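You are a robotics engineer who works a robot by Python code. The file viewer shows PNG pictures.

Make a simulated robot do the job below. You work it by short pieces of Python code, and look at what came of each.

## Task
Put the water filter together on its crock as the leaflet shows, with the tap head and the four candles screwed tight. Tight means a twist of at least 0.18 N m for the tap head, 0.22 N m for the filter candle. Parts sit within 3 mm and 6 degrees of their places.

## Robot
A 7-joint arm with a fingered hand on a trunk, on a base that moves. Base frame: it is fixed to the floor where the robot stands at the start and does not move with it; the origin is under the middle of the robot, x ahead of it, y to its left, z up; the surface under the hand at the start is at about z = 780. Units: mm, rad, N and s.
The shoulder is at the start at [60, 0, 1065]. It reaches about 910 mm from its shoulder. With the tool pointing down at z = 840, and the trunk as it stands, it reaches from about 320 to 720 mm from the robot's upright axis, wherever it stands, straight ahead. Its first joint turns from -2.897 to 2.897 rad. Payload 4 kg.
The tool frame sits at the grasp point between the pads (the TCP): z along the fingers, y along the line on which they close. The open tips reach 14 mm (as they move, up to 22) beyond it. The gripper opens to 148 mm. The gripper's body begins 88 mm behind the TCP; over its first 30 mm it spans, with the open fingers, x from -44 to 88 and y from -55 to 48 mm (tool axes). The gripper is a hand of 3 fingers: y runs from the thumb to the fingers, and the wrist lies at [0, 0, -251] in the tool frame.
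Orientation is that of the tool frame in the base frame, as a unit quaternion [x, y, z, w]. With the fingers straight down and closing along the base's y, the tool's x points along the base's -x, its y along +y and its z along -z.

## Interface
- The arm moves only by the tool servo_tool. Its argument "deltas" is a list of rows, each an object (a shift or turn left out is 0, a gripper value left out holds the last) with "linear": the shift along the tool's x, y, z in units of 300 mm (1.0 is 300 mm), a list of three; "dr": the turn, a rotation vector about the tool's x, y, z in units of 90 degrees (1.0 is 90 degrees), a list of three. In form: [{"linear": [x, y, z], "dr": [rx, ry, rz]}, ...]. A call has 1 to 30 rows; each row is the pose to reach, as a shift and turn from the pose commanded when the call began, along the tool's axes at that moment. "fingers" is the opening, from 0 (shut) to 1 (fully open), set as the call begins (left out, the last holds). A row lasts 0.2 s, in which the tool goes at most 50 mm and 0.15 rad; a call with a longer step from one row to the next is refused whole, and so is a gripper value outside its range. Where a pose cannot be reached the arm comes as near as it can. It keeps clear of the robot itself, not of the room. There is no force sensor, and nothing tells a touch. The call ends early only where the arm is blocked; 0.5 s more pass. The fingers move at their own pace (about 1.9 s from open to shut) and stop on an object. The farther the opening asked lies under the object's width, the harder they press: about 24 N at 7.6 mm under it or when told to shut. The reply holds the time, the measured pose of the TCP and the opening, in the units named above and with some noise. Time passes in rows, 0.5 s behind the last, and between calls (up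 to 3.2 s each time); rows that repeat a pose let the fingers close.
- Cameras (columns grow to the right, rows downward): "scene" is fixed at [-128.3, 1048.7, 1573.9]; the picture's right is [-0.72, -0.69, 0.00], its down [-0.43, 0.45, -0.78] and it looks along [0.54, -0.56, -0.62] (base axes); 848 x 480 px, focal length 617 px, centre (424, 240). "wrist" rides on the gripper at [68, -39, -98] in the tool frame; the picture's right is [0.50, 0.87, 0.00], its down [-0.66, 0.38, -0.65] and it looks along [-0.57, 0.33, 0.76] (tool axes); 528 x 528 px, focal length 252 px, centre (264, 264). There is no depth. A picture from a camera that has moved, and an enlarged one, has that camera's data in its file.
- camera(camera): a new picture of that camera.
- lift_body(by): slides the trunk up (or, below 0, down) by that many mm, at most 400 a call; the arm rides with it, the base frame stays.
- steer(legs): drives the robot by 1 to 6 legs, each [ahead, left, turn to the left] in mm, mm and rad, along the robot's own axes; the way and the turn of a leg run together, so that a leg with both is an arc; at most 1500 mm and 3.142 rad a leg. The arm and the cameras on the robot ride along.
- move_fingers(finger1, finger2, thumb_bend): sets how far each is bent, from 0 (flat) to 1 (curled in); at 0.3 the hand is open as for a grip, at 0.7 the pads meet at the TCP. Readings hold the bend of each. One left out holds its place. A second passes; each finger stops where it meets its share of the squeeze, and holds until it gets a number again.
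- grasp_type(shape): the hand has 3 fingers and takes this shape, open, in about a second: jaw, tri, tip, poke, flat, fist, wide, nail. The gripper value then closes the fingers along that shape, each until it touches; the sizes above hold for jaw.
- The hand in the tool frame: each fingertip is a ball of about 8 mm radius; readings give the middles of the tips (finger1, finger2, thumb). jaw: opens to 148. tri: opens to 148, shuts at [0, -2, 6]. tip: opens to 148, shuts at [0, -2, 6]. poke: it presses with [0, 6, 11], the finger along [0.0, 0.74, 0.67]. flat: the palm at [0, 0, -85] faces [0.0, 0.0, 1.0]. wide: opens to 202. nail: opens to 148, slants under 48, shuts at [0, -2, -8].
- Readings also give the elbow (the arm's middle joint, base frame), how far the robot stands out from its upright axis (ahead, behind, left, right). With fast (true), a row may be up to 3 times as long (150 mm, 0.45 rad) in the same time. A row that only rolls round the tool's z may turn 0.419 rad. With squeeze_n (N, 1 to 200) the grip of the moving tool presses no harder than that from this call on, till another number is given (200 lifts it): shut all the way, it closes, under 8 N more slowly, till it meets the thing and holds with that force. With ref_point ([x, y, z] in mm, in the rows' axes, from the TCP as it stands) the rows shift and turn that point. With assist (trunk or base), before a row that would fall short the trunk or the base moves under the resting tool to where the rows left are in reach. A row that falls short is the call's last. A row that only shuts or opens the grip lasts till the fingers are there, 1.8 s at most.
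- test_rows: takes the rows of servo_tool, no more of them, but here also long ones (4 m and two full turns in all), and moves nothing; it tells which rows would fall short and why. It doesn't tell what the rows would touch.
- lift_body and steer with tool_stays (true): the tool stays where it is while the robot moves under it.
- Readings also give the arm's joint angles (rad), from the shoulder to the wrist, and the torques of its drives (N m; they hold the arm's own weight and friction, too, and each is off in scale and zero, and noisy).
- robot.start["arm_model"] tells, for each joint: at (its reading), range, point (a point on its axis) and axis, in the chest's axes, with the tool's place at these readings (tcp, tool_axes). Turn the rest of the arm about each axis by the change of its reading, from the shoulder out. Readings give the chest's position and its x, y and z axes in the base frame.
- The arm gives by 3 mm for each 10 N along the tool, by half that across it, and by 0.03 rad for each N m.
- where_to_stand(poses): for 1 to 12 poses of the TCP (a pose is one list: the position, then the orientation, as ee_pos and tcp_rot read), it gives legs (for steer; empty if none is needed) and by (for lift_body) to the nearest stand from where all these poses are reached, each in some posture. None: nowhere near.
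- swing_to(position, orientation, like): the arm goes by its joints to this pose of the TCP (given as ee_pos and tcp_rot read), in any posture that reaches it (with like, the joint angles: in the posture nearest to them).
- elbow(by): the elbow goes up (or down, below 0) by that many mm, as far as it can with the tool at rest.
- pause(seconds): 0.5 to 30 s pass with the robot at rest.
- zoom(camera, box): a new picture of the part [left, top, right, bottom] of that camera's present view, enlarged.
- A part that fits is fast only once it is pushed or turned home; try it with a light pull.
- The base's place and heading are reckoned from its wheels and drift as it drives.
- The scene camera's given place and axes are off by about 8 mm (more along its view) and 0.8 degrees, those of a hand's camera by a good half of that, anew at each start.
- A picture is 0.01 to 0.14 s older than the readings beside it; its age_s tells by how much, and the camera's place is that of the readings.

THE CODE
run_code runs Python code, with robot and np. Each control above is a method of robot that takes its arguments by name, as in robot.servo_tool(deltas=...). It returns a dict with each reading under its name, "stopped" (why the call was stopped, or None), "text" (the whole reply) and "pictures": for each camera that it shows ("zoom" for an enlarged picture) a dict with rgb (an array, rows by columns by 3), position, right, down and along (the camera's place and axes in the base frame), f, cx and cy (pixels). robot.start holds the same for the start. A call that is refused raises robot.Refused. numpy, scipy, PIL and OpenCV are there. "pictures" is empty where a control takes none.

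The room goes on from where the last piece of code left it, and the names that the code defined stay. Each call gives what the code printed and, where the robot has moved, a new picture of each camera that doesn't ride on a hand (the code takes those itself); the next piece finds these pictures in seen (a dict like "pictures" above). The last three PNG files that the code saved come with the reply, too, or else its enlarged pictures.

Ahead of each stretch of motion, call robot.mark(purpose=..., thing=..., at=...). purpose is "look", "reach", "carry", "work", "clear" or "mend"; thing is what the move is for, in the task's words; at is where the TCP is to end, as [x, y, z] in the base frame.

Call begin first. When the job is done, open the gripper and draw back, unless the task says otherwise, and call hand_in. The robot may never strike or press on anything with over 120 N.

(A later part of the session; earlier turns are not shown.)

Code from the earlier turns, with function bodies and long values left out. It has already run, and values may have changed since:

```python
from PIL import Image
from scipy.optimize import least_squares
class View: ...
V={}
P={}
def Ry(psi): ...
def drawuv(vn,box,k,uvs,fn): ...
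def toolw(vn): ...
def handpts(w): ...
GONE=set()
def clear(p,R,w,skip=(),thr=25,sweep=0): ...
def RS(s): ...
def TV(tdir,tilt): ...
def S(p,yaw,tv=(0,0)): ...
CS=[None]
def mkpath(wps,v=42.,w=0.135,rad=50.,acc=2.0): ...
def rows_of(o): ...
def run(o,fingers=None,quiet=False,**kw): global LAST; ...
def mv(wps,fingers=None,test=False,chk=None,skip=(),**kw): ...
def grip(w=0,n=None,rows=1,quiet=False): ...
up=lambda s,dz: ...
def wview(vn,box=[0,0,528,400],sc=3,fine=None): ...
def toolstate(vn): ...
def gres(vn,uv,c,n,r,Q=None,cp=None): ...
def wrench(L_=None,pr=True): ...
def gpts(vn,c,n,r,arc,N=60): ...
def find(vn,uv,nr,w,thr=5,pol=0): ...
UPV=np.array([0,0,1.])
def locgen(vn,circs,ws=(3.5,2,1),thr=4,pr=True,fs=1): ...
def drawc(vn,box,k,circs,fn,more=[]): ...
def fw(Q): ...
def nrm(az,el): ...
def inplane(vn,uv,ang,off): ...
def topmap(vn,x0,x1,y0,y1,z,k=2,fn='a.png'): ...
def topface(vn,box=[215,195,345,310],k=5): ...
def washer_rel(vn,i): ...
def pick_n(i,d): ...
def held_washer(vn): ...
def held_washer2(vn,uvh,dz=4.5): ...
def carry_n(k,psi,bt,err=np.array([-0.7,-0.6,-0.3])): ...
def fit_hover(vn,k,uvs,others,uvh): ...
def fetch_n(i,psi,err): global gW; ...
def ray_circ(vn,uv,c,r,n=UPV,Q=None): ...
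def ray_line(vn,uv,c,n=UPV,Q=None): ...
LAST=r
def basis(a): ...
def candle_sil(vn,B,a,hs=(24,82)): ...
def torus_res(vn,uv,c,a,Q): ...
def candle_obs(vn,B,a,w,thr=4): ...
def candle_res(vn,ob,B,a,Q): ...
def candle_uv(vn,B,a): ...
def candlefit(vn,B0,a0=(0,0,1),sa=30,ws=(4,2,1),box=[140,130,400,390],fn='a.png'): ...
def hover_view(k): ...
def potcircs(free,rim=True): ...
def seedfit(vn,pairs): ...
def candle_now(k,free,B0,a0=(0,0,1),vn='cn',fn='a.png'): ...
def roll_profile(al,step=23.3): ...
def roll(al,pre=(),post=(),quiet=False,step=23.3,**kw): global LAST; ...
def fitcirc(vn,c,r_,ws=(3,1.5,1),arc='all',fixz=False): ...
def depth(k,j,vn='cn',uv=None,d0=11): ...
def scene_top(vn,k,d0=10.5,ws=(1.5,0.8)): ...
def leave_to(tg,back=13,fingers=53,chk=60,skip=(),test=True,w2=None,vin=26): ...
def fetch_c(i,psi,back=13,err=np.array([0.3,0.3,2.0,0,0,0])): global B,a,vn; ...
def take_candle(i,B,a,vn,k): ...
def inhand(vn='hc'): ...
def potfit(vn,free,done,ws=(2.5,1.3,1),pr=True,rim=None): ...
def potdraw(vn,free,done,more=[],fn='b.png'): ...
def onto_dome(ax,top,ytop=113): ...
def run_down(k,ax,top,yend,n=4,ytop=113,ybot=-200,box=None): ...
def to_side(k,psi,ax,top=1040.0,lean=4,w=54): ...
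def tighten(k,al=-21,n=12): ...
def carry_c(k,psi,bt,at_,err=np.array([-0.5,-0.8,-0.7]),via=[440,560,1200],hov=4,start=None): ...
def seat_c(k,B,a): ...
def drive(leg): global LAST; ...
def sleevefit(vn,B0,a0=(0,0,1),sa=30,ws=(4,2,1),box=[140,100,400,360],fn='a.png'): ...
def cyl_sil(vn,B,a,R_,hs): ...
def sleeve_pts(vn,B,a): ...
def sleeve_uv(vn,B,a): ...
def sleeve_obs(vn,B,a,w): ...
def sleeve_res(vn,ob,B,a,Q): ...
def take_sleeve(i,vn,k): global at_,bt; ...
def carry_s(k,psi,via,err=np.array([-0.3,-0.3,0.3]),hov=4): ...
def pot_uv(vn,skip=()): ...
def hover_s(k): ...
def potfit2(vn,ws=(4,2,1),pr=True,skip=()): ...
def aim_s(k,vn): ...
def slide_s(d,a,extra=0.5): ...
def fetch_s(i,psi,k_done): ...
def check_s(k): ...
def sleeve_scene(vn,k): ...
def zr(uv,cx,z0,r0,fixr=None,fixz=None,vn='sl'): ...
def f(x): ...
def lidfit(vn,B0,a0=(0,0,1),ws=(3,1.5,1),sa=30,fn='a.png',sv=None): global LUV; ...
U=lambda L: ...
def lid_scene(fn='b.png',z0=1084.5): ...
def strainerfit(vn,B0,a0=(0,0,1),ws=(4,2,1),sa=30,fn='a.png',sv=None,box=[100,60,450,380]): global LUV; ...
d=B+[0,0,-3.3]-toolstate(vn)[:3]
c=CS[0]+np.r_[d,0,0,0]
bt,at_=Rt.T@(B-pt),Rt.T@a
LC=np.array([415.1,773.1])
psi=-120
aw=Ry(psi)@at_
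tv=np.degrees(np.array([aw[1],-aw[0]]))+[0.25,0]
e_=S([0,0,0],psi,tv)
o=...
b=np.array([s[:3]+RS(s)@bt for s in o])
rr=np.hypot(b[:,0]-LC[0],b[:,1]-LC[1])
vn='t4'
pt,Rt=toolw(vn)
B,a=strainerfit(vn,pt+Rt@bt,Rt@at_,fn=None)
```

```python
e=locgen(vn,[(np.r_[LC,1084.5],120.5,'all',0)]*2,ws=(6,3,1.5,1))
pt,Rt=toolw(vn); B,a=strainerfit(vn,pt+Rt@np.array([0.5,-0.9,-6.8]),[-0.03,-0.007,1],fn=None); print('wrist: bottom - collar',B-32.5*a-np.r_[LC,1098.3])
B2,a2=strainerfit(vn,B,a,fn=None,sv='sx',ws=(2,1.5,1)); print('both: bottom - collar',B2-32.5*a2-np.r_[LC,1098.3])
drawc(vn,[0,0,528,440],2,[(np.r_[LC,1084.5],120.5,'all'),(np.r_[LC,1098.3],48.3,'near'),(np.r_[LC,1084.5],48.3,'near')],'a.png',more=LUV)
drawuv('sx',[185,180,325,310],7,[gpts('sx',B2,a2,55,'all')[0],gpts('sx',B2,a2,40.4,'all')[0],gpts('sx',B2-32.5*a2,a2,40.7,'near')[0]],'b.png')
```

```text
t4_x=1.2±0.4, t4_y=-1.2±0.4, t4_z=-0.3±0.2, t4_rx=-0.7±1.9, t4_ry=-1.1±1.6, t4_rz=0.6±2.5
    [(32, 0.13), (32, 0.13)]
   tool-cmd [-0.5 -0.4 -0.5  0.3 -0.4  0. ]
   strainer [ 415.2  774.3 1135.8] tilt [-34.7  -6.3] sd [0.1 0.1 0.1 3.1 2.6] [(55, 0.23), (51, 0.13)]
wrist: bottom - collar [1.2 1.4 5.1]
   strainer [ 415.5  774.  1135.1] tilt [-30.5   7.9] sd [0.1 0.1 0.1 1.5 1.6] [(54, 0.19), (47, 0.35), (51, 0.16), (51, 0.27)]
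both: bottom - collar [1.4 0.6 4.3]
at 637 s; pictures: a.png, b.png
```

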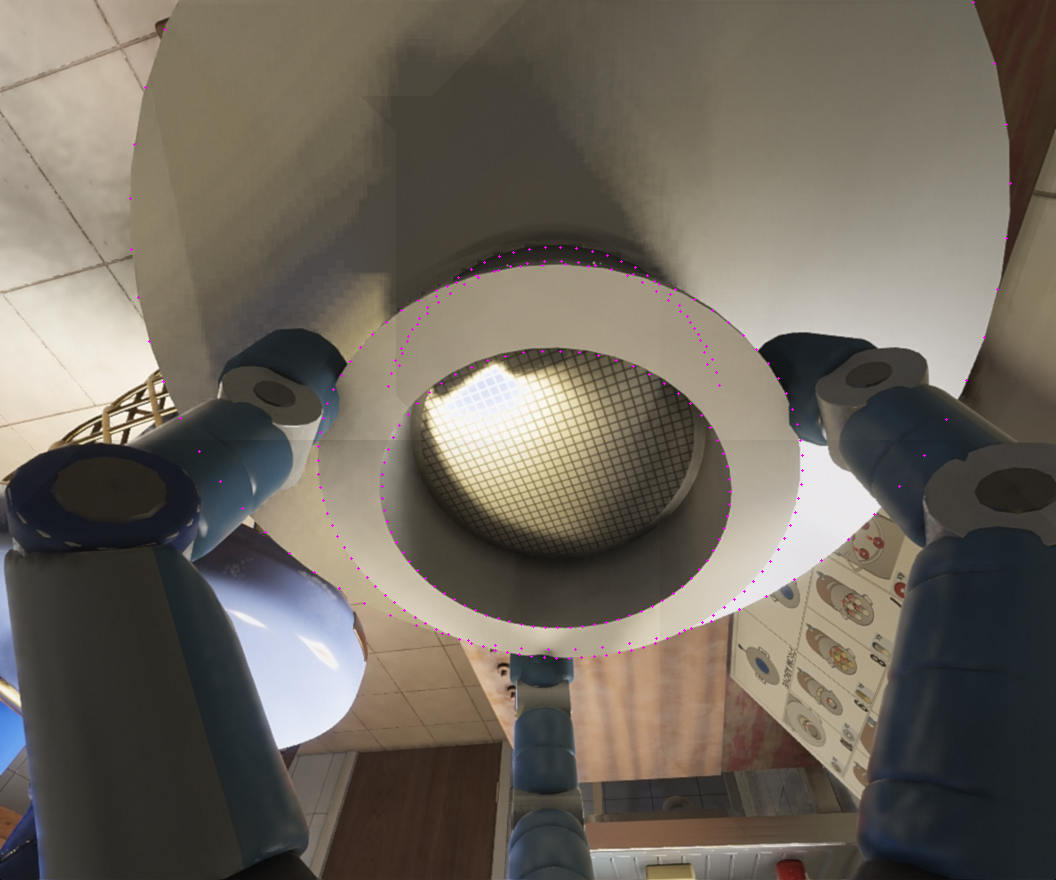

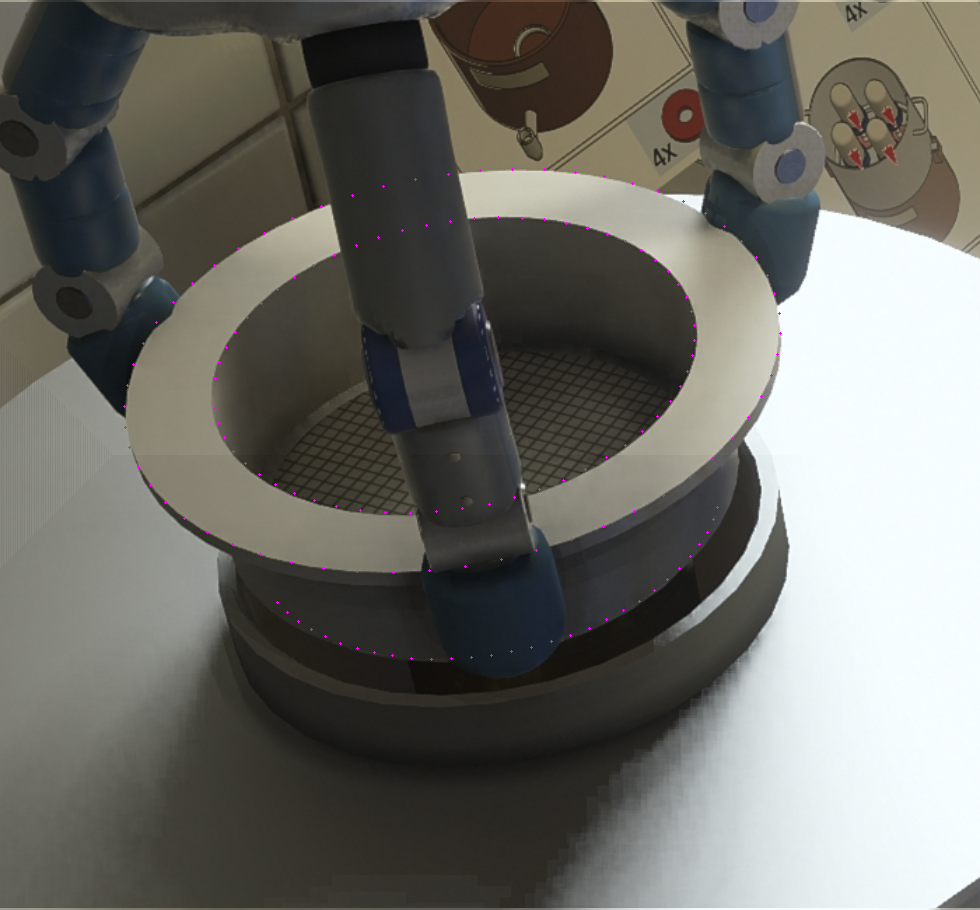

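```python
c=CS[0]+[-0.6,-1.0,0,0,0,0]
mv([(up(c,-5),4),(up(c,-22),8),(up(c,-30.5),4)],rad=3); w=wrench()
V['sx']=View('scene',1); V['sx'].cover([185,195,325,310],4); Image.fromarray(V['sx'].render([185,195,325,310],6)).save('a.png')
assert w[2]>-8
robot.mark(purpose='clear',thing='strainer',at=CS[0][:3].round().tolist())
r=grip(124); wrench()
vn='t5'; wview(vn,[0,0,528,440],2)
V['sx']=View('scene',1); V['sx'].cover([185,195,325,310],5)
def disc_scene(vn,cs,x0,ws=(2,1),pri=1.0):
    x=np.r_[x0,0,0]
    for w in ws:
        a=np.r_[x[3:]/1000,1]; ob=[(find(vn,*gpts(vn,x[:3]+a*h,a,r_,arc),w,5,pol),h,r_) for h,r_,arc,pol in cs]
        s=least_squares(lambda x:np.concatenate([gres(vn,e,x[:3]+np.r_[x[3:]/1000,1]*h,np.r_[x[3:]/1000,1],r_)/0.15 for e,h,r_ in ob if len(e)]+[(x[:2]-x0[:2])/pri,x[3:]/50]),x,loss='cauchy'); x=s.x
    print('off',x-np.r_[x0,0,0],[len(e) for e,h,r_ in ob],np.median(np.abs(s.fun)).round(2)); return x
x=disc_scene('sx',[(0,55,'all',0),(0,40.4,'all',1)],np.r_[LC,1101.3])
drawc('sx',[185,195,325,310],7,[(np.r_[LC,1101.3],55,'all'),(np.r_[LC,1101.3],40.4,'all')],'b.png')
```

```text
t 639.2 cmd [ 415.5  772.8 1099.  -120.     0.3    2. ] cam-cmd [-2.   0.3  8.2  0.2 -0.  -0.6] ee-cmd [-1.6  0.1  7.5] w 89.4
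    q [-1.13, 0.59, -0.48, 1.3, 0.29, 1.33, 1.16] tq [1.89, -6.55, -0.96, -1.6, -0.45, -0.3, 0.01]
   load by hand: F [  5.3   1.9 -16.6] M [-0.58, 0.91, 0.01] res [1.49, 9.82, 0.48, 4.35, -0.38, -0.36, 0.01]
Traceback (most recent call last):
  File "code212", line 4, in <module>
    assert w[2]>-8
           ^^^^^^^
AssertionError
at 639 s; pictures: scene, a.png
```

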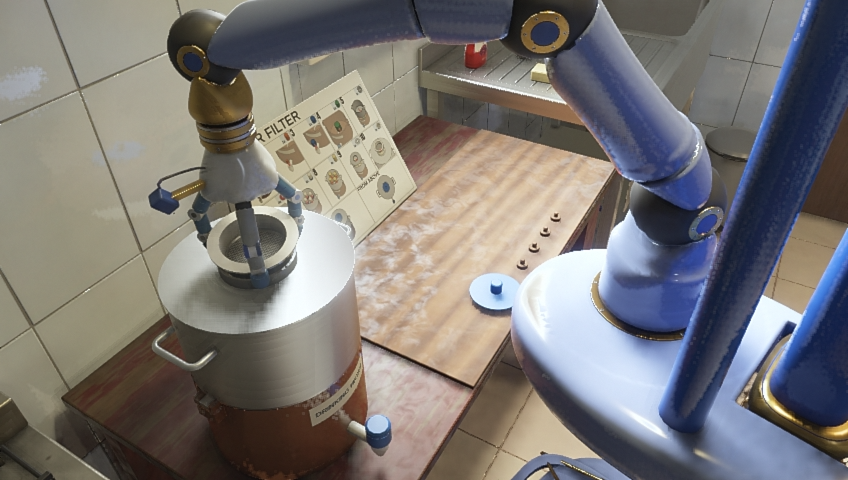

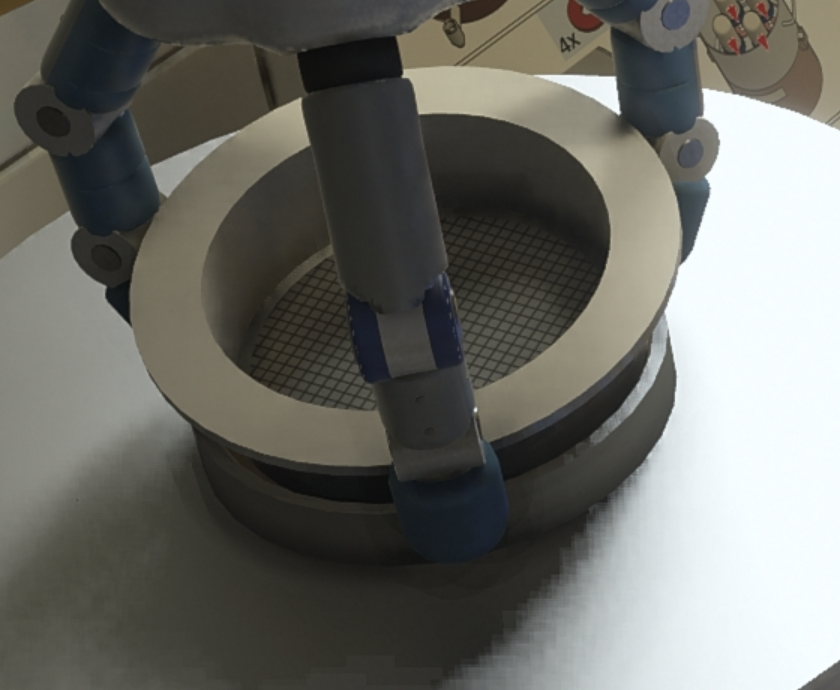

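```python
print(LAST['fingertips'],LAST['bend'])
vn='t5'; wview(vn,[0,0,528,460],2)
e=locgen(vn,[(np.r_[LC,1084.5],120.5,'all',0)]*2,ws=(6,3,1.5,1))
V['sx']=View('scene',1); V['sx'].cover([185,190,325,310],6)
U=lambda L:np.array(L)/6+[185,195]
uo=U([(131,290),(170,192),(290,100),(470,67),(600,100),(680,220),(650,335),(560,415),(340,467),(200,420)]); ui=U([(202,285),(235,205),(305,148),(470,113),(570,150),(610,225),(580,310),(490,382),(340,409),(240,368)])
g=lambda x:np.r_[gres('sx',uo,x[:3],np.r_[x[3:],1],55),gres('sx',ui,x[:3],np.r_[x[3:],1],40.4)]
s=least_squares(g,[415,773,1120,0,0]); print(s.x.round(2).tolist(),np.abs(s.fun).max())
B,a=strainerfit(vn,s.x[:3],np.r_[s.x[3:],1],fn=None,sv='sx',ws=(5,3,1.5,1),sa=100); print('bottom - collar',B-32.5*a-np.r_[LC,1098.3],'tilt deg',np.degrees(np.arccos(a[2])),'dir',np.degrees(np.arctan2(a[1],a[0])))
drawc(vn,[0,0,528,460],2,[(np.r_[LC,1084.5],120.5,'all'),(np.r_[LC,1098.3],48.3,'near'),(np.r_[LC,1084.5],48.3,'near')],'a.png',more=LUV)
drawuv('sx',[185,190,325,310],7,[gpts('sx',B,a,55,'all')[0],gpts('sx',B,a,40.4,'all')[0],gpts('sx',np.r_[LC,1098.3],UPV,45.3,'near')[0]],'b.png')
```

```text
[[44.8, 25.4, 4.8], [-46.2, 22.8, 4.4], [0.2, -55.0, 6.2]] [0.47, 0.47, 0.45]
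t5_x=0.6±0.5, t5_y=-0.2±0.4, t5_z=-0.7±0.2, t5_rx=-0.4±1.9, t5_ry=-0.3±1.9, t5_rz=0.3±2.5
    [(24, 0.13), (24, 0.13)]
   tool-cmd [-1.4  0.1  7.6  0.2 -0.1 -0.6]
[416.08, 771.9, 1123.85, -0.14, 0.11] 0.6449443756867976
   strainer [ 415.4  772.4 1124.6] tilt [-127.7  108.3] sd [0.1 0.  0.1 2.  1.9] [(64, 0.27), (45, 0.24), (46, 0.18), (50, 0.19)]
bottom - collar [ 4.4 -4.2 -5.8] tilt deg 9.504389491906286 dir 139.69641127258447
at 639 s; pictures: a.png, b.png
```

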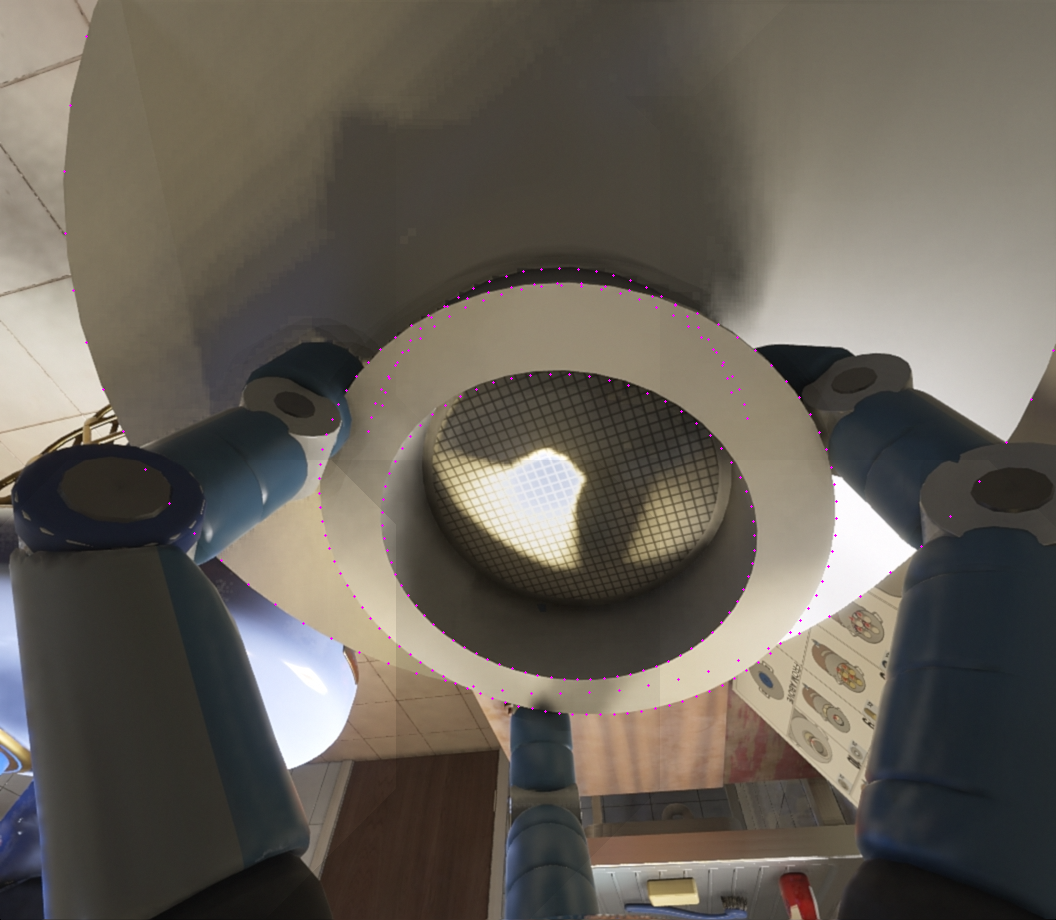

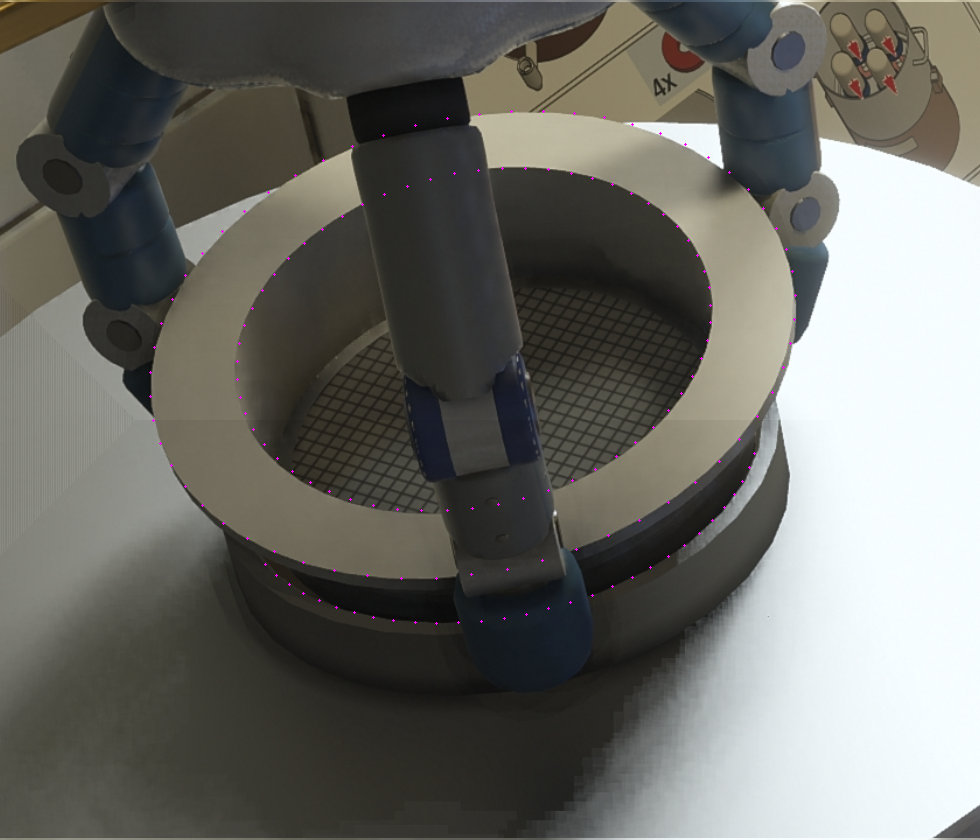

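```python
robot.mark(purpose='mend',thing='strainer',at=[416,772,1124])
mv([CS[0]+[-1.0,0,7.5,0,0,0]],v=5); wrench()
tv=TV(140,4); err=np.array([-0.7,-0.3,0.])
t1=S(np.array([417.6,770.7,1124.0])-err,-120,tv)
c=CS[0]; o=np.array([c,c*0.85+t1*0.15,c*0.65+t1*0.35,c*0.45+t1*0.55,c*0.25+t1*0.75,c*0.08+t1*0.92,t1])
run(o,fingers=104,squeeze_n=4); wrench(); print(LAST['fingertips'])
def strainer_state(B0,a0,ws=(7,4,2,1),vn='t6'):
    wview(vn,[0,0,528,460],2); e=locgen(vn,[(np.r_[LC,1084.5],120.5,'all',0)]*2,ws=(6,3,1.5,1),pr=False)
    V['sx']=View('scene',1); V['sx'].cover([185,180,325,310],5)
    B,a=strainerfit(vn,B0,a0,fn=None,sv='sx',ws=ws,sa=100); pt,Rt=toolw(vn)
    print('bottom - collar',B-32.5*a-np.r_[LC,1098.3],'flange',B[:2]-LC,'tilt deg',round(np.degrees(np.arccos(a[2])),1),'dir',round(np.degrees(np.arctan2(a[1],a[0]))),'in hand',Rt.T@(B-pt))
    drawc(vn,[0,0,528,460],2,[(np.r_[LC,1084.5],120.5,'all'),(np.r_[LC,1098.3],48.3,'near')],'a.png',more=LUV)
    drawuv('sx',[185,180,325,310],7,[gpts('sx',B,a,55,'all')[0],gpts('sx',B,a,40.4,'all')[0],gpts('sx',np.r_[LC,1098.3],UPV,45.3,'near')[0]],'b.png')
    return B,a
B,a=strainer_state(np.array([417.3,771,1127.7]),[-0.06,0.05,1])
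```

```text
t 640.3 cmd [ 414.5  772.8 1106.5 -120.     0.3    2. ] cam-cmd [-2.2  1.2  1.6  0.1 -0.1 -0.3] ee-cmd [-0.6 -2.1  2. ] w 89.3
    q [-1.13, 0.58, -0.48, 1.31, 0.29, 1.34, 1.16] tq [0.54, -14.31, -1.42, -4.36, -0.17, 0.59, 0.02]
   load by hand: F [-0.8 -1.4 -3.2] M [-0.04, 0.17, -0.02] res [0.14, 1.96, -0.0, 1.6, -0.11, 0.53, 0.02]
t 643.0 cmd [ 418.3  771.  1124.  -120.    -2.6   -3.1] cam-cmd [ 0.1 -0.3  2.5  0.2 -0.3  0.2] ee-cmd [ 0.4 -0.8  0.4] w 104.6
    q [-1.18, 0.57, -0.52, 1.28, 0.21, 1.35, 1.21] tq [0.32, -16.66, -1.66, -5.86, -0.21, -0.04, 0.02]
   load by hand: F [-0.9 -1.   0.1] M [0.26, -0.3, 0.01] res [-0.08, -0.62, -0.12, 0.14, -0.04, -0.06, 0.02]
[[51.7, 30.4, 6.1], [-52.4, 30.4, 6.6], [0.1, -61.5, 5.8]]
   tool-cmd [-0.5 -1.3  0.   0.2 -0.4  0.2]
   strainer [ 418.3  770.3 1126.8] tilt [-45.9  42.4] sd [0.1 0.1 0.1 3.9 3.6] [(11, 0.37), (12, 0.24), (15, 0.24), (13, 0.32)]
bottom - collar [ 4.7 -4.2 -3.9] flange [ 3.2 -2.8] tilt deg 3.6 dir 137 in hand [ 0.7  0.4 -2.8]
at 643 s; pictures: scene, a.png, b.png
```

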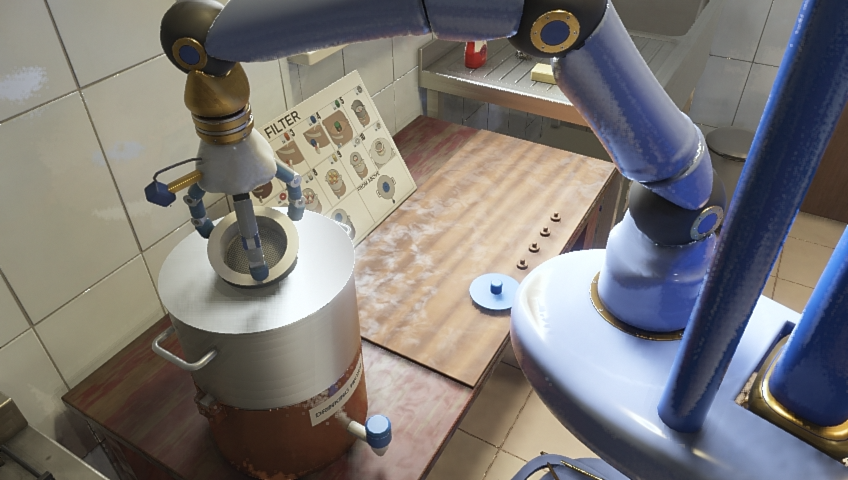

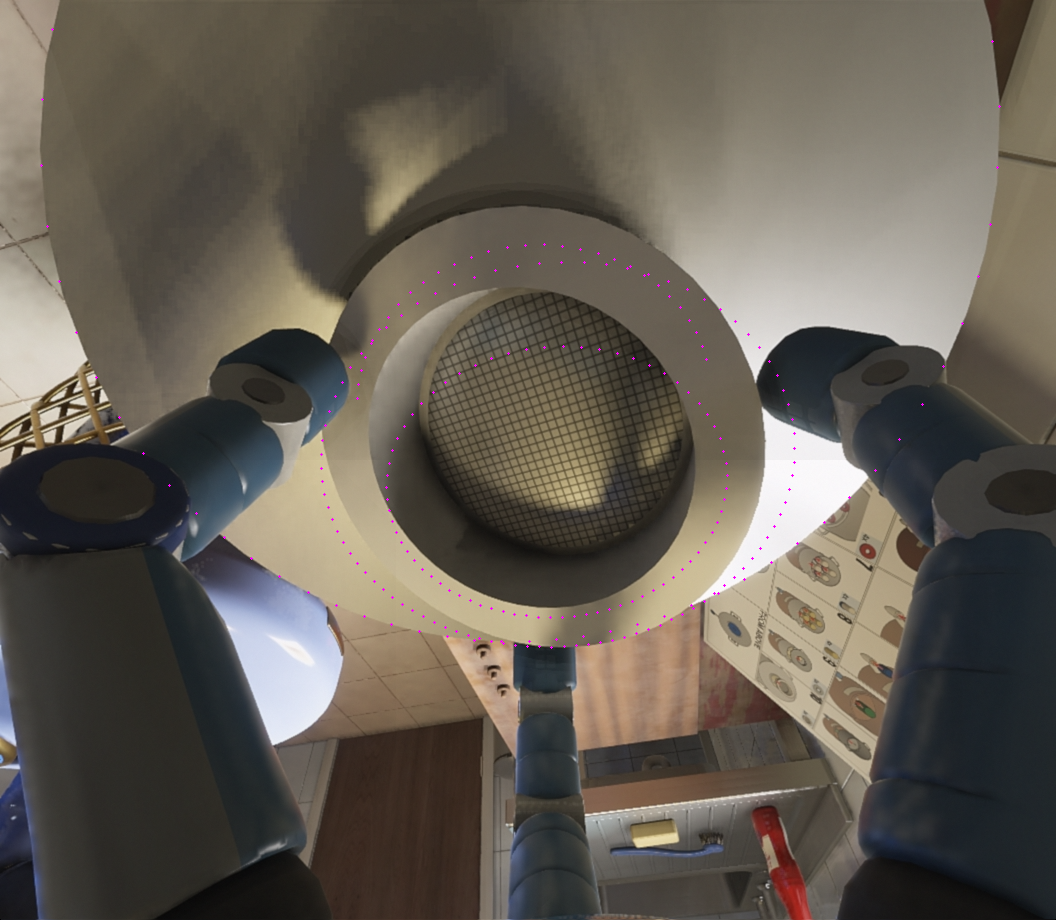

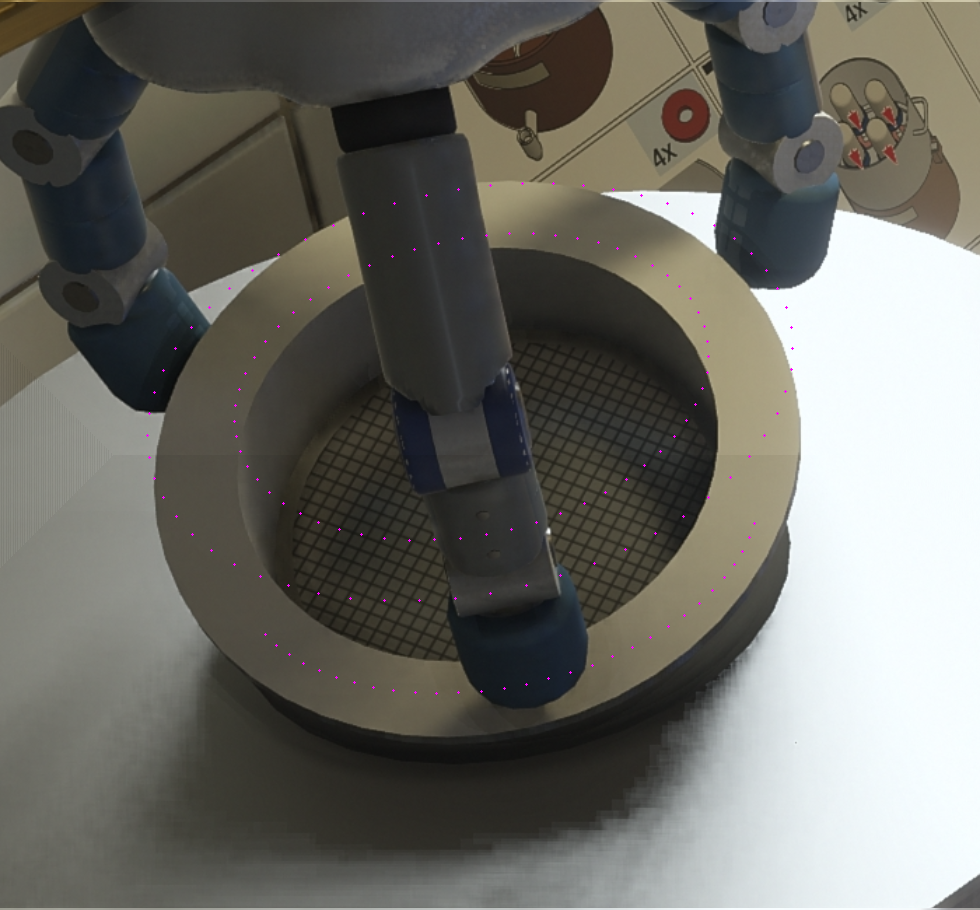

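```python
U=lambda L:np.array(L)/7+[185,180]
uo=U([(155,485),(208,330),(340,217),(500,181),(640,205),(760,305),(801,440),(765,575),(650,680),(440,736),(250,680),(175,580)]); ui=U([(238,470),(275,355),(360,287),(510,248),(640,290),(717,430),(680,545),(600,620),(440,660),(300,615)])
uw=np.array([(515,206),(400,240),(345,305),(327,480),(400,570),(570,647),(700,595),(765,440),(720,310),(620,228)])/2; uwi=np.array([(505,287),(410,325),(368,425),(410,540),(555,607),(660,555),(695,455),(640,335)])/2
g=lambda x:np.r_[gres('sx',uo,x[:3],np.r_[x[3:],1],55)*2,gres('sx',ui,x[:3],np.r_[x[3:],1],40.4)*2,gres('t6',uw,x[:3],np.r_[x[3:],1],55),gres('t6',uwi,x[:3],np.r_[x[3:],1],40.4)]
s=least_squares(g,[413,775,1115,-0.2,0.25],loss='soft_l1'); print(s.x.round(2).tolist(),np.abs(s.fun).round(1))
B,a=strainerfit('t6',s.x[:3],np.r_[s.x[3:],1],fn=None,sv='sx',ws=(2,1.5,1),sa=100); print('bottom - collar',B-32.5*a-np.r_[LC,1098.3],'tilt deg',np.degrees(np.arccos(a[2])),'dir',np.degrees(np.arctan2(a[1],a[0])))
drawuv('t6',[100,60,450,380],2.6,LUV,'a.png')
def rimz(B,a,h,r_):
    a,e1,e2=basis(a); ph=np.radians(np.arange(0,360,5)); X=B+a*h+r_*(np.cos(ph)[:,None]*e1+np.sin(ph)[:,None]*e2); return X
for h,r_ in ((-32.5,44),(-32.5,40.7),(-3,44),(-3,55)):
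    X=rimz(B,a,h,r_); i,j=X[:,2].argmax(),X[:,2].argmin(); print(h,r_,'high: rho,z',np.hypot(*(X[i,:2]-LC)).round(1),(X[i,2]-1098.3).round(1),'low',np.hypot(*(X[j,:2]-LC)).round(1),(X[j,2]-1098.3).round(1))
```

```text
[409.51, 777.0, 1119.83, -0.34, 0.25] [1.4 0.7 0.9 0.4 0.8 0.3 0.2 1.8 0.1 1.1 0.  1.5 0.  1.6 0.4 1.2 1.  0.5
 0.2 0.1 0.2 1.5 0.7 0.5 1.1 1.7 4.8 0.4 1.2 0.5 0.  0.2 1.3 1.6 0.2 0.2
 0.  0.7 1.5 3.4]
   strainer [ 409.9  776.7 1119.9] tilt [-338.9  241.4] sd [0.1 0.1 0.1 2.8 2.8] [(42, 0.29), (50, 0.17), (37, 0.08), (44, 0.36)]
bottom - collar [ 5.  -3.7 -8.4] tilt deg 22.592879217702606 dir 144.54312738582757
-32.5 44 high: rho,z 46.8 8.5 low 34.4 -25.3
-32.5 40.7 high: rho,z 43.8 7.3 low 31.4 -24.0
-3 44 high: rho,z 35.5 35.8 low 45.8 2.0
-3 55 high: rho,z 45.7 40.0 low 55.9 -2.3
at 643 s; pictures: a.png
```

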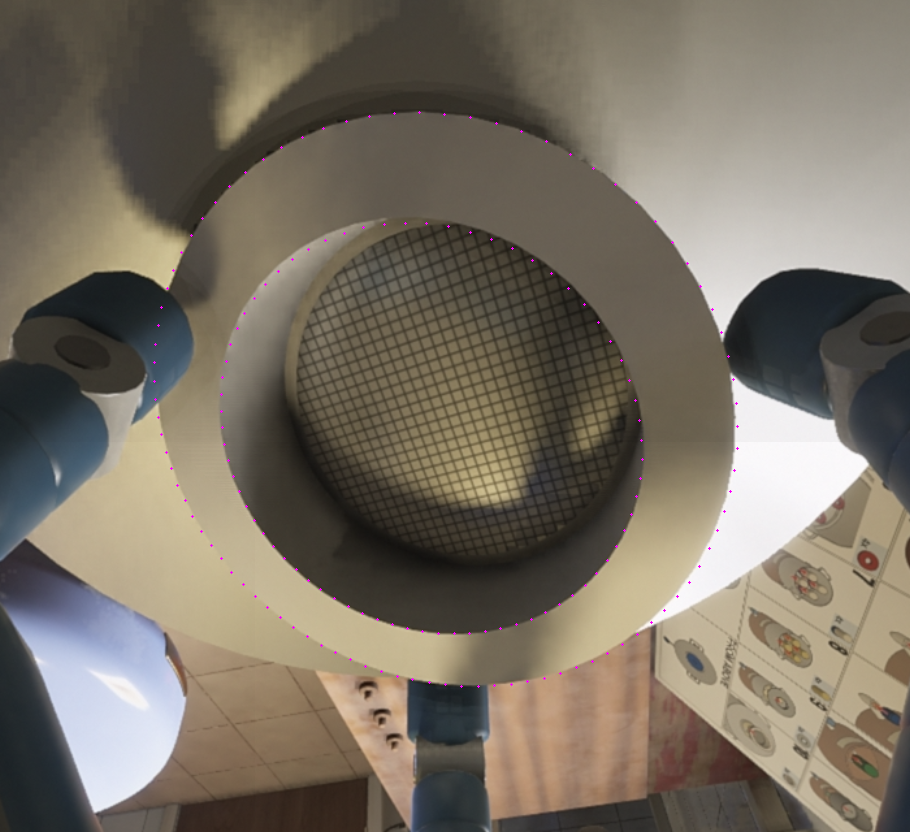

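```python
Bs,As=B.copy(),a.copy(); th=np.degrees(np.arccos(As[2])); dr=np.degrees(np.arctan2(As[1],As[0]))
def dist_strainer(p,R,w,B,a):
    X,rad,lab=handpts(w); X=X@R.T+p-B; h=X@a; rr=np.linalg.norm(X-h[:,None]*a,axis=1)
    def box(r1,h0,h1): dr_=rr-r1; dh=np.maximum(h-h1,h0-h); return np.where((dr_>0)&(dh>0),np.hypot(dr_,dh),np.maximum(dr_,dh))
    d=np.minimum(box(55,-3,0),box(44,-32.5,0))-rad+1.0; i=d.argmin(); return round(d[i],1),str(lab[i])
gS=S(Bs-2.5*As,dr-210,TV(dr,th)); pre=gS.copy(); pre[:3]+=As*20; c=CS[0]
mid=(c+pre)/2; mid[2]=pre[2]+4
o=mkpath([(up(c,4),3),(mid,12),(pre,12)],rad=[2,8]); print(robot.test_rows(deltas=rows_of(list(o)+[gS]))['text'])
for i,s in enumerate(list(o)+[gS]): print(s.round(1),dist_strainer(s[:3],RS(s),min(104+12*(i+1),128),Bs,As),clear(s[:3],RS(s),128,skip=['floor','board'],thr=10))
```

```text
every row is in reach
fingertips at the last pose, as now bent (base frame): [[414.0, 843.0, 1101.0], [453.0, 753.0, 1136.0], [354.0, 757.0, 1101.0]]
[ 418.3  771.  1124.7 -120.    -2.6   -3.1] (np.float64(8.7), 'th2') []
[ 418.2  771.1 1127.1 -119.7   -2.6   -3.2] (np.float64(13.0), 'th2') []
[ 416.6  772.2 1131.  -113.2   -3.9   -5. ] (np.float64(13.2), 'f12') []
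[ 414.8  773.4 1134.1 -106.3   -5.2   -6.9] (np.float64(12.2), 'f12') []
[ 413.1  774.6 1136.6  -99.5   -6.5   -8.8] (np.float64(12.2), 'f12') []
[ 411.4  775.8 1138.1  -92.7   -7.8  -10.7] (np.float64(12.9), 'f12') []
[ 409.6  777.  1138.6  -85.9   -9.2  -12.7] (np.float64(13.5), 'f12') []
[ 407.9  778.2 1138.1  -79.1  -10.5  -14.6] (np.float64(13.6), 'f12') []
[ 406.2  779.4 1137.1  -72.3  -11.8  -16.5] (np.float64(13.4), 'f12') []
[ 404.9  780.3 1136.3  -67.2  -12.8  -17.9] (np.float64(13.4), 'f12') []
[ 404.4  780.6 1136.1  -65.5  -13.1  -18.4] (np.float64(13.3), 'f12') []
[ 410.7  776.1 1117.6  -65.5  -13.1  -18.4] (np.float64(10.1), 'th2') [(5.6, 'lid', 'f12')]
at 643 s; pictures: scene
```

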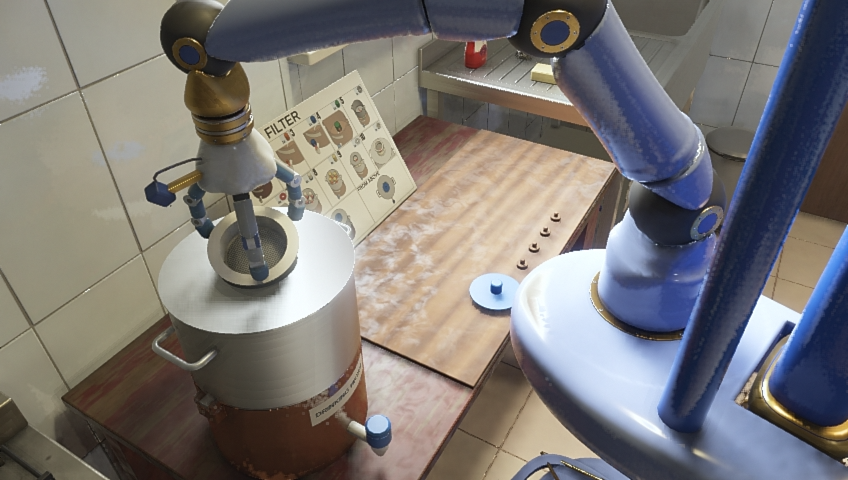

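```python
err=np.array([-0.5,-1.0,0.3,0,0,0])
mv([(up(c,4),3),(mid,12),(pre-err,12),(gS-err,8)],rad=[2,8,6],fingers=126); wrench()
B,a=strainer_state(Bs,As,ws=(3,2,1),vn='t7'); pt,Rt=toolw('t7'); print('axis in hand',np.round(Rt.T@a,3).tolist())
```

```text
t 646.7 cmd [ 411.2  777.1 1117.3  -65.5  -13.1  -18.4] cam-cmd [-0.8 -0.2  1.6  0.2 -0.1  0.3] ee-cmd [-0.8 -2.6  0.3] w 123.0
    q [-1.31, 0.57, -0.44, 1.35, -0.17, 1.27, 0.55] tq [-0.02, -16.42, -1.88, -6.03, -0.39, 0.09, -0.03]
   load by hand: F [-0.7 -0.6  0.6] M [0.23, 0.04, 0.1] res [-0.42, -0.45, -0.37, -0.05, 0.15, 0.03, -0.03]
   tool-cmd [-0.4 -1.1  0.4  0.3 -0.2  0.3]
   strainer [ 409.6  777.2 1120. ] tilt [-340.8  234.5] sd [0.1 0.1 0.1 2.7 2.8] [(43, 0.2), (52, 0.1), (24, 0.17), (26, 0.28)]
bottom - collar [ 4.7 -3.  -8.3] flange [-5.5  4.1] tilt deg 22.5 dir 145 in hand [ 0.7 -0.1 -2.8]
axis in hand [-0.006, -0.011, -1.0]
at 647 s; pictures: scene, a.png, b.png
```

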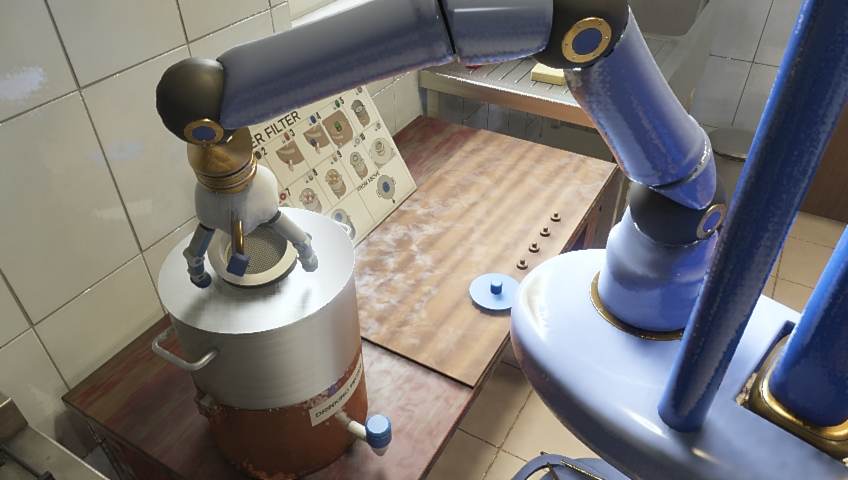

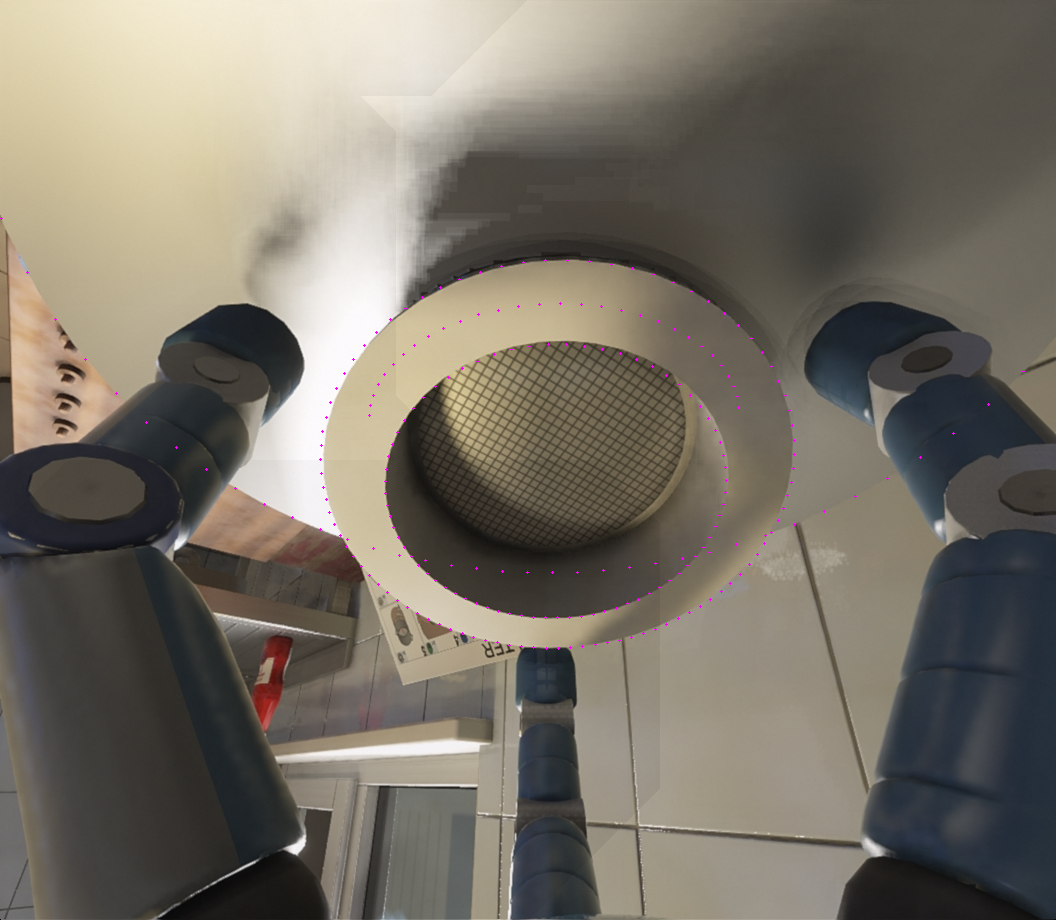

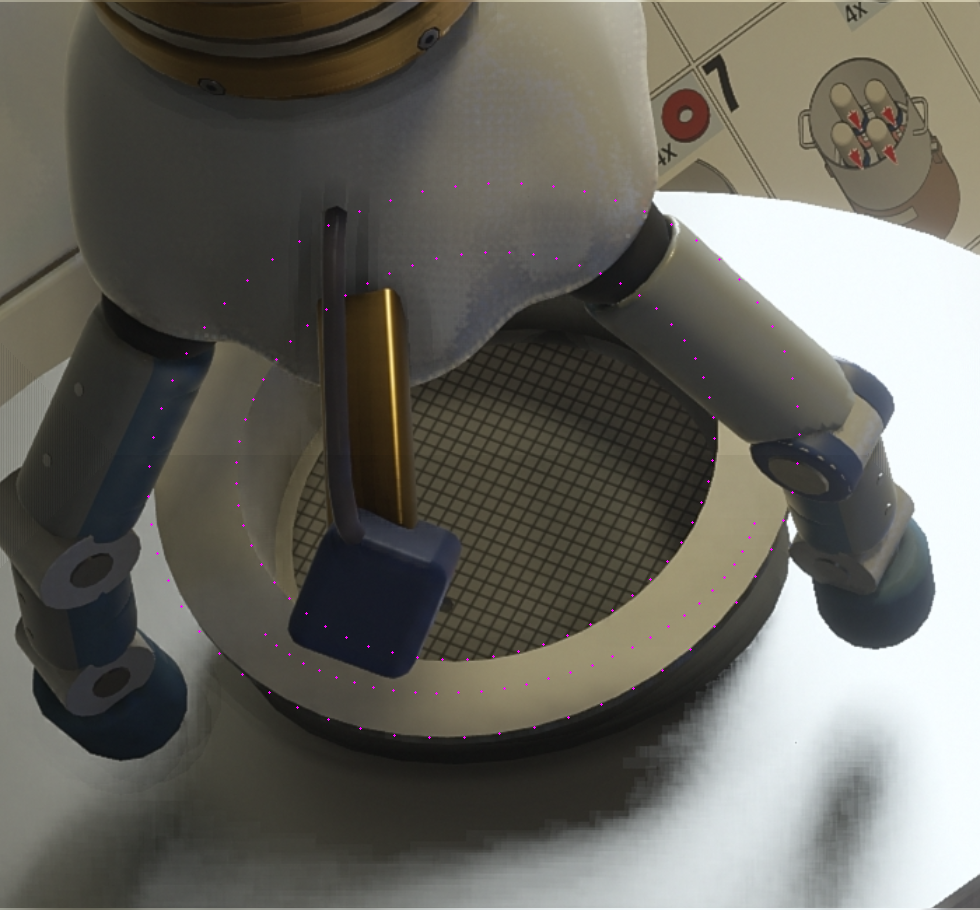

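```python
print(B,a)
B,a=strainer_state(B,a,ws=(4,2,1),vn='t7')
wrench()
```

```text
[ 409.6  777.2 1120. ] [-0.3  0.2  0.9]
   tool-cmd [-0.4 -1.2  0.4  0.2 -0.2  0.3]
   strainer [ 409.6  777.  1120. ] tilt [-341.7  233.6] sd [0.1 0.1 0.1 2.7 2.7] [(42, 0.18), (52, 0.12), (24, 0.15), (27, 0.31)]
bottom - collar [ 4.7 -3.1 -8.3] flange [-5.5  3.9] tilt deg 22.5 dir 146 in hand [ 0.7 -0.1 -2.8]
   load by hand: F [-0.7 -0.6  0.6] M [0.23, 0.04, 0.1] res [-0.42, -0.45, -0.37, -0.05, 0.15, 0.03, -0.03]
at 647 s; pictures: a.png, b.png
```

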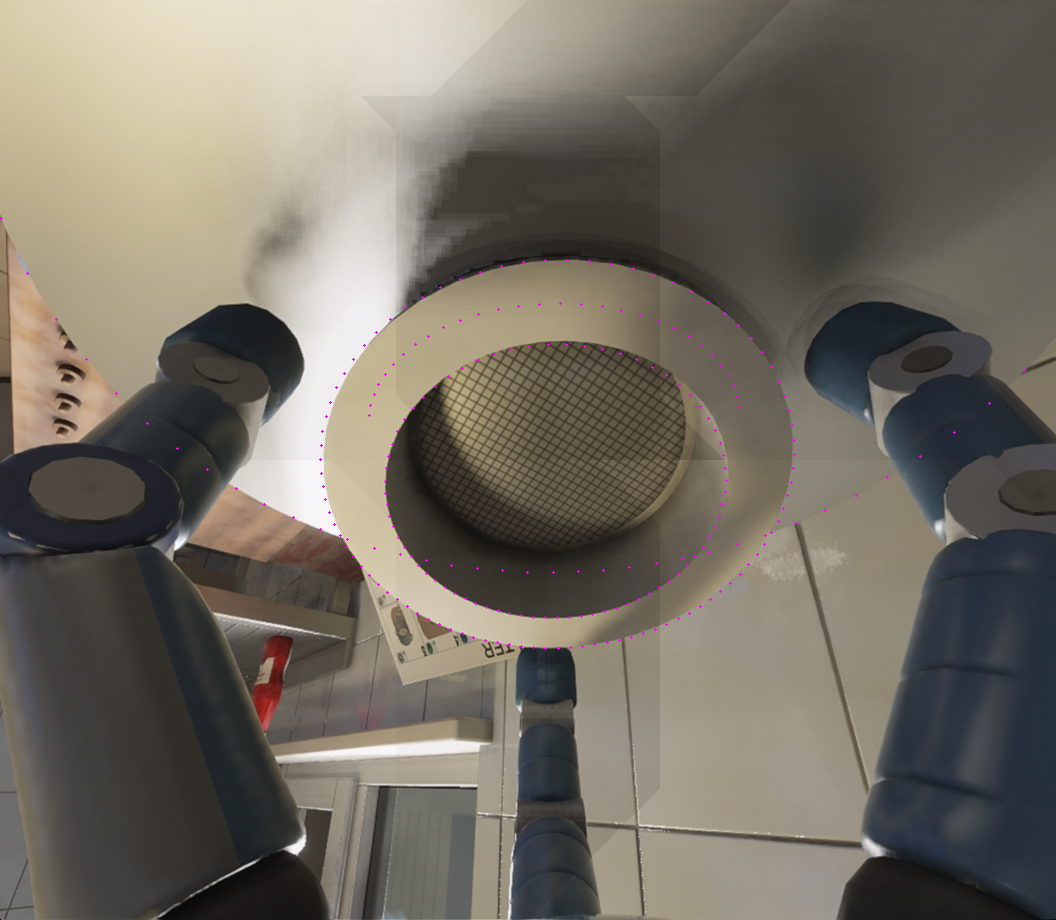

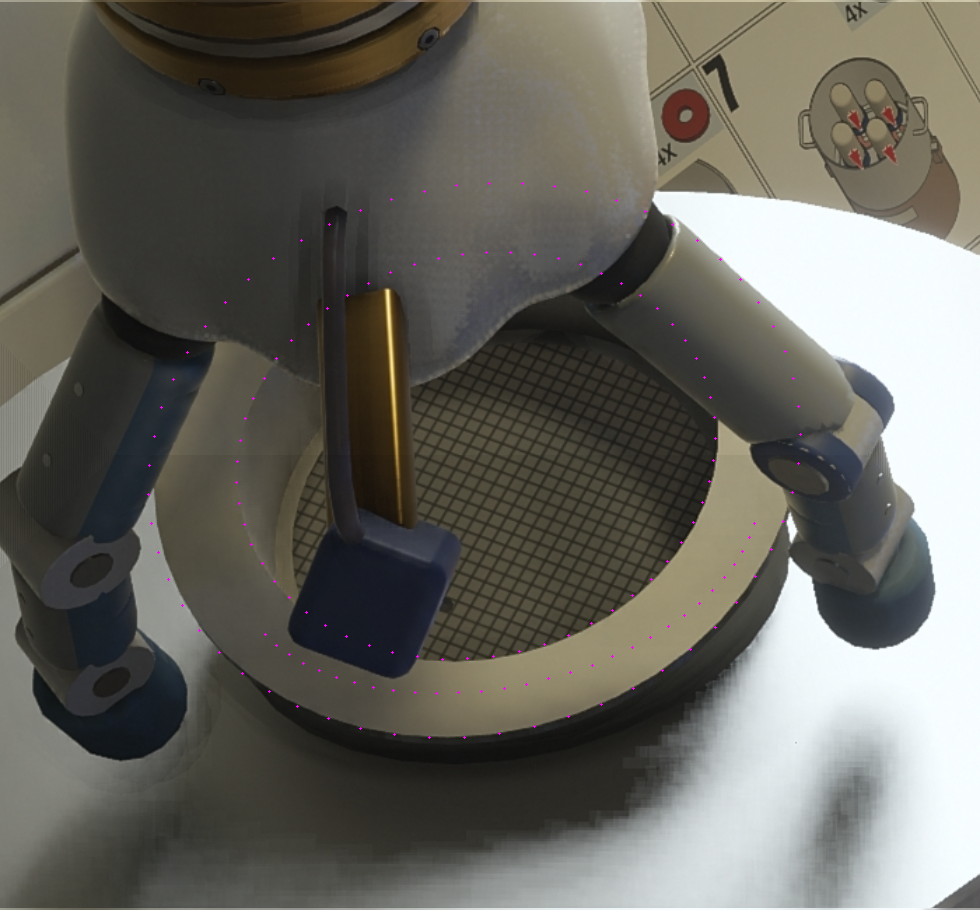

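```python
robot.mark(purpose='mend',thing='strainer',at=[float(x) for x in CS[0][:3]])
grip(0,4); wrench()
B,a=strainer_state(B,a,ws=(5,3,1.5,1),vn='t8')
```

```text
t 648.4 cmd [ 411.2  777.1 1117.3  -65.5  -13.1  -18.4] cam-cmd [-0.7  0.2  1.2  0.2 -0.1  0.3] ee-cmd [-0.6 -2.3 -0.1] w 102.8
    q [-1.31, 0.57, -0.44, 1.35, -0.17, 1.27, 0.55] tq [0.27, -16.77, -1.27, -6.13, -0.39, 0.09, -0.04]
    tips [ 51.9  30.1   6.  -49.5  28.9   5.7  -0.7 -61.4   5.7]
   load by hand: F [-0.8 -0.6  0.9] M [0.24, 0.07, 0.11] res [-0.13, -0.79, 0.24, -0.15, 0.15, 0.04, -0.04]
   tool-cmd [-0.5 -0.8  0.   0.2 -0.2  0.3]
   strainer [ 408.4  777.1 1121. ] tilt [-377.2  219.3] sd [0.1 0.1 0.1 3.1 2.8] [(47, 0.19), (50, 0.1), (21, 0.3), (20, 0.18)]
bottom - collar [ 4.6 -2.6 -7.1] flange [-6.7  4. ] tilt deg 23.6 dir 150 in hand [ 0.2 -1.  -4.2]
at 648 s; pictures: scene, a.png, b.png
```

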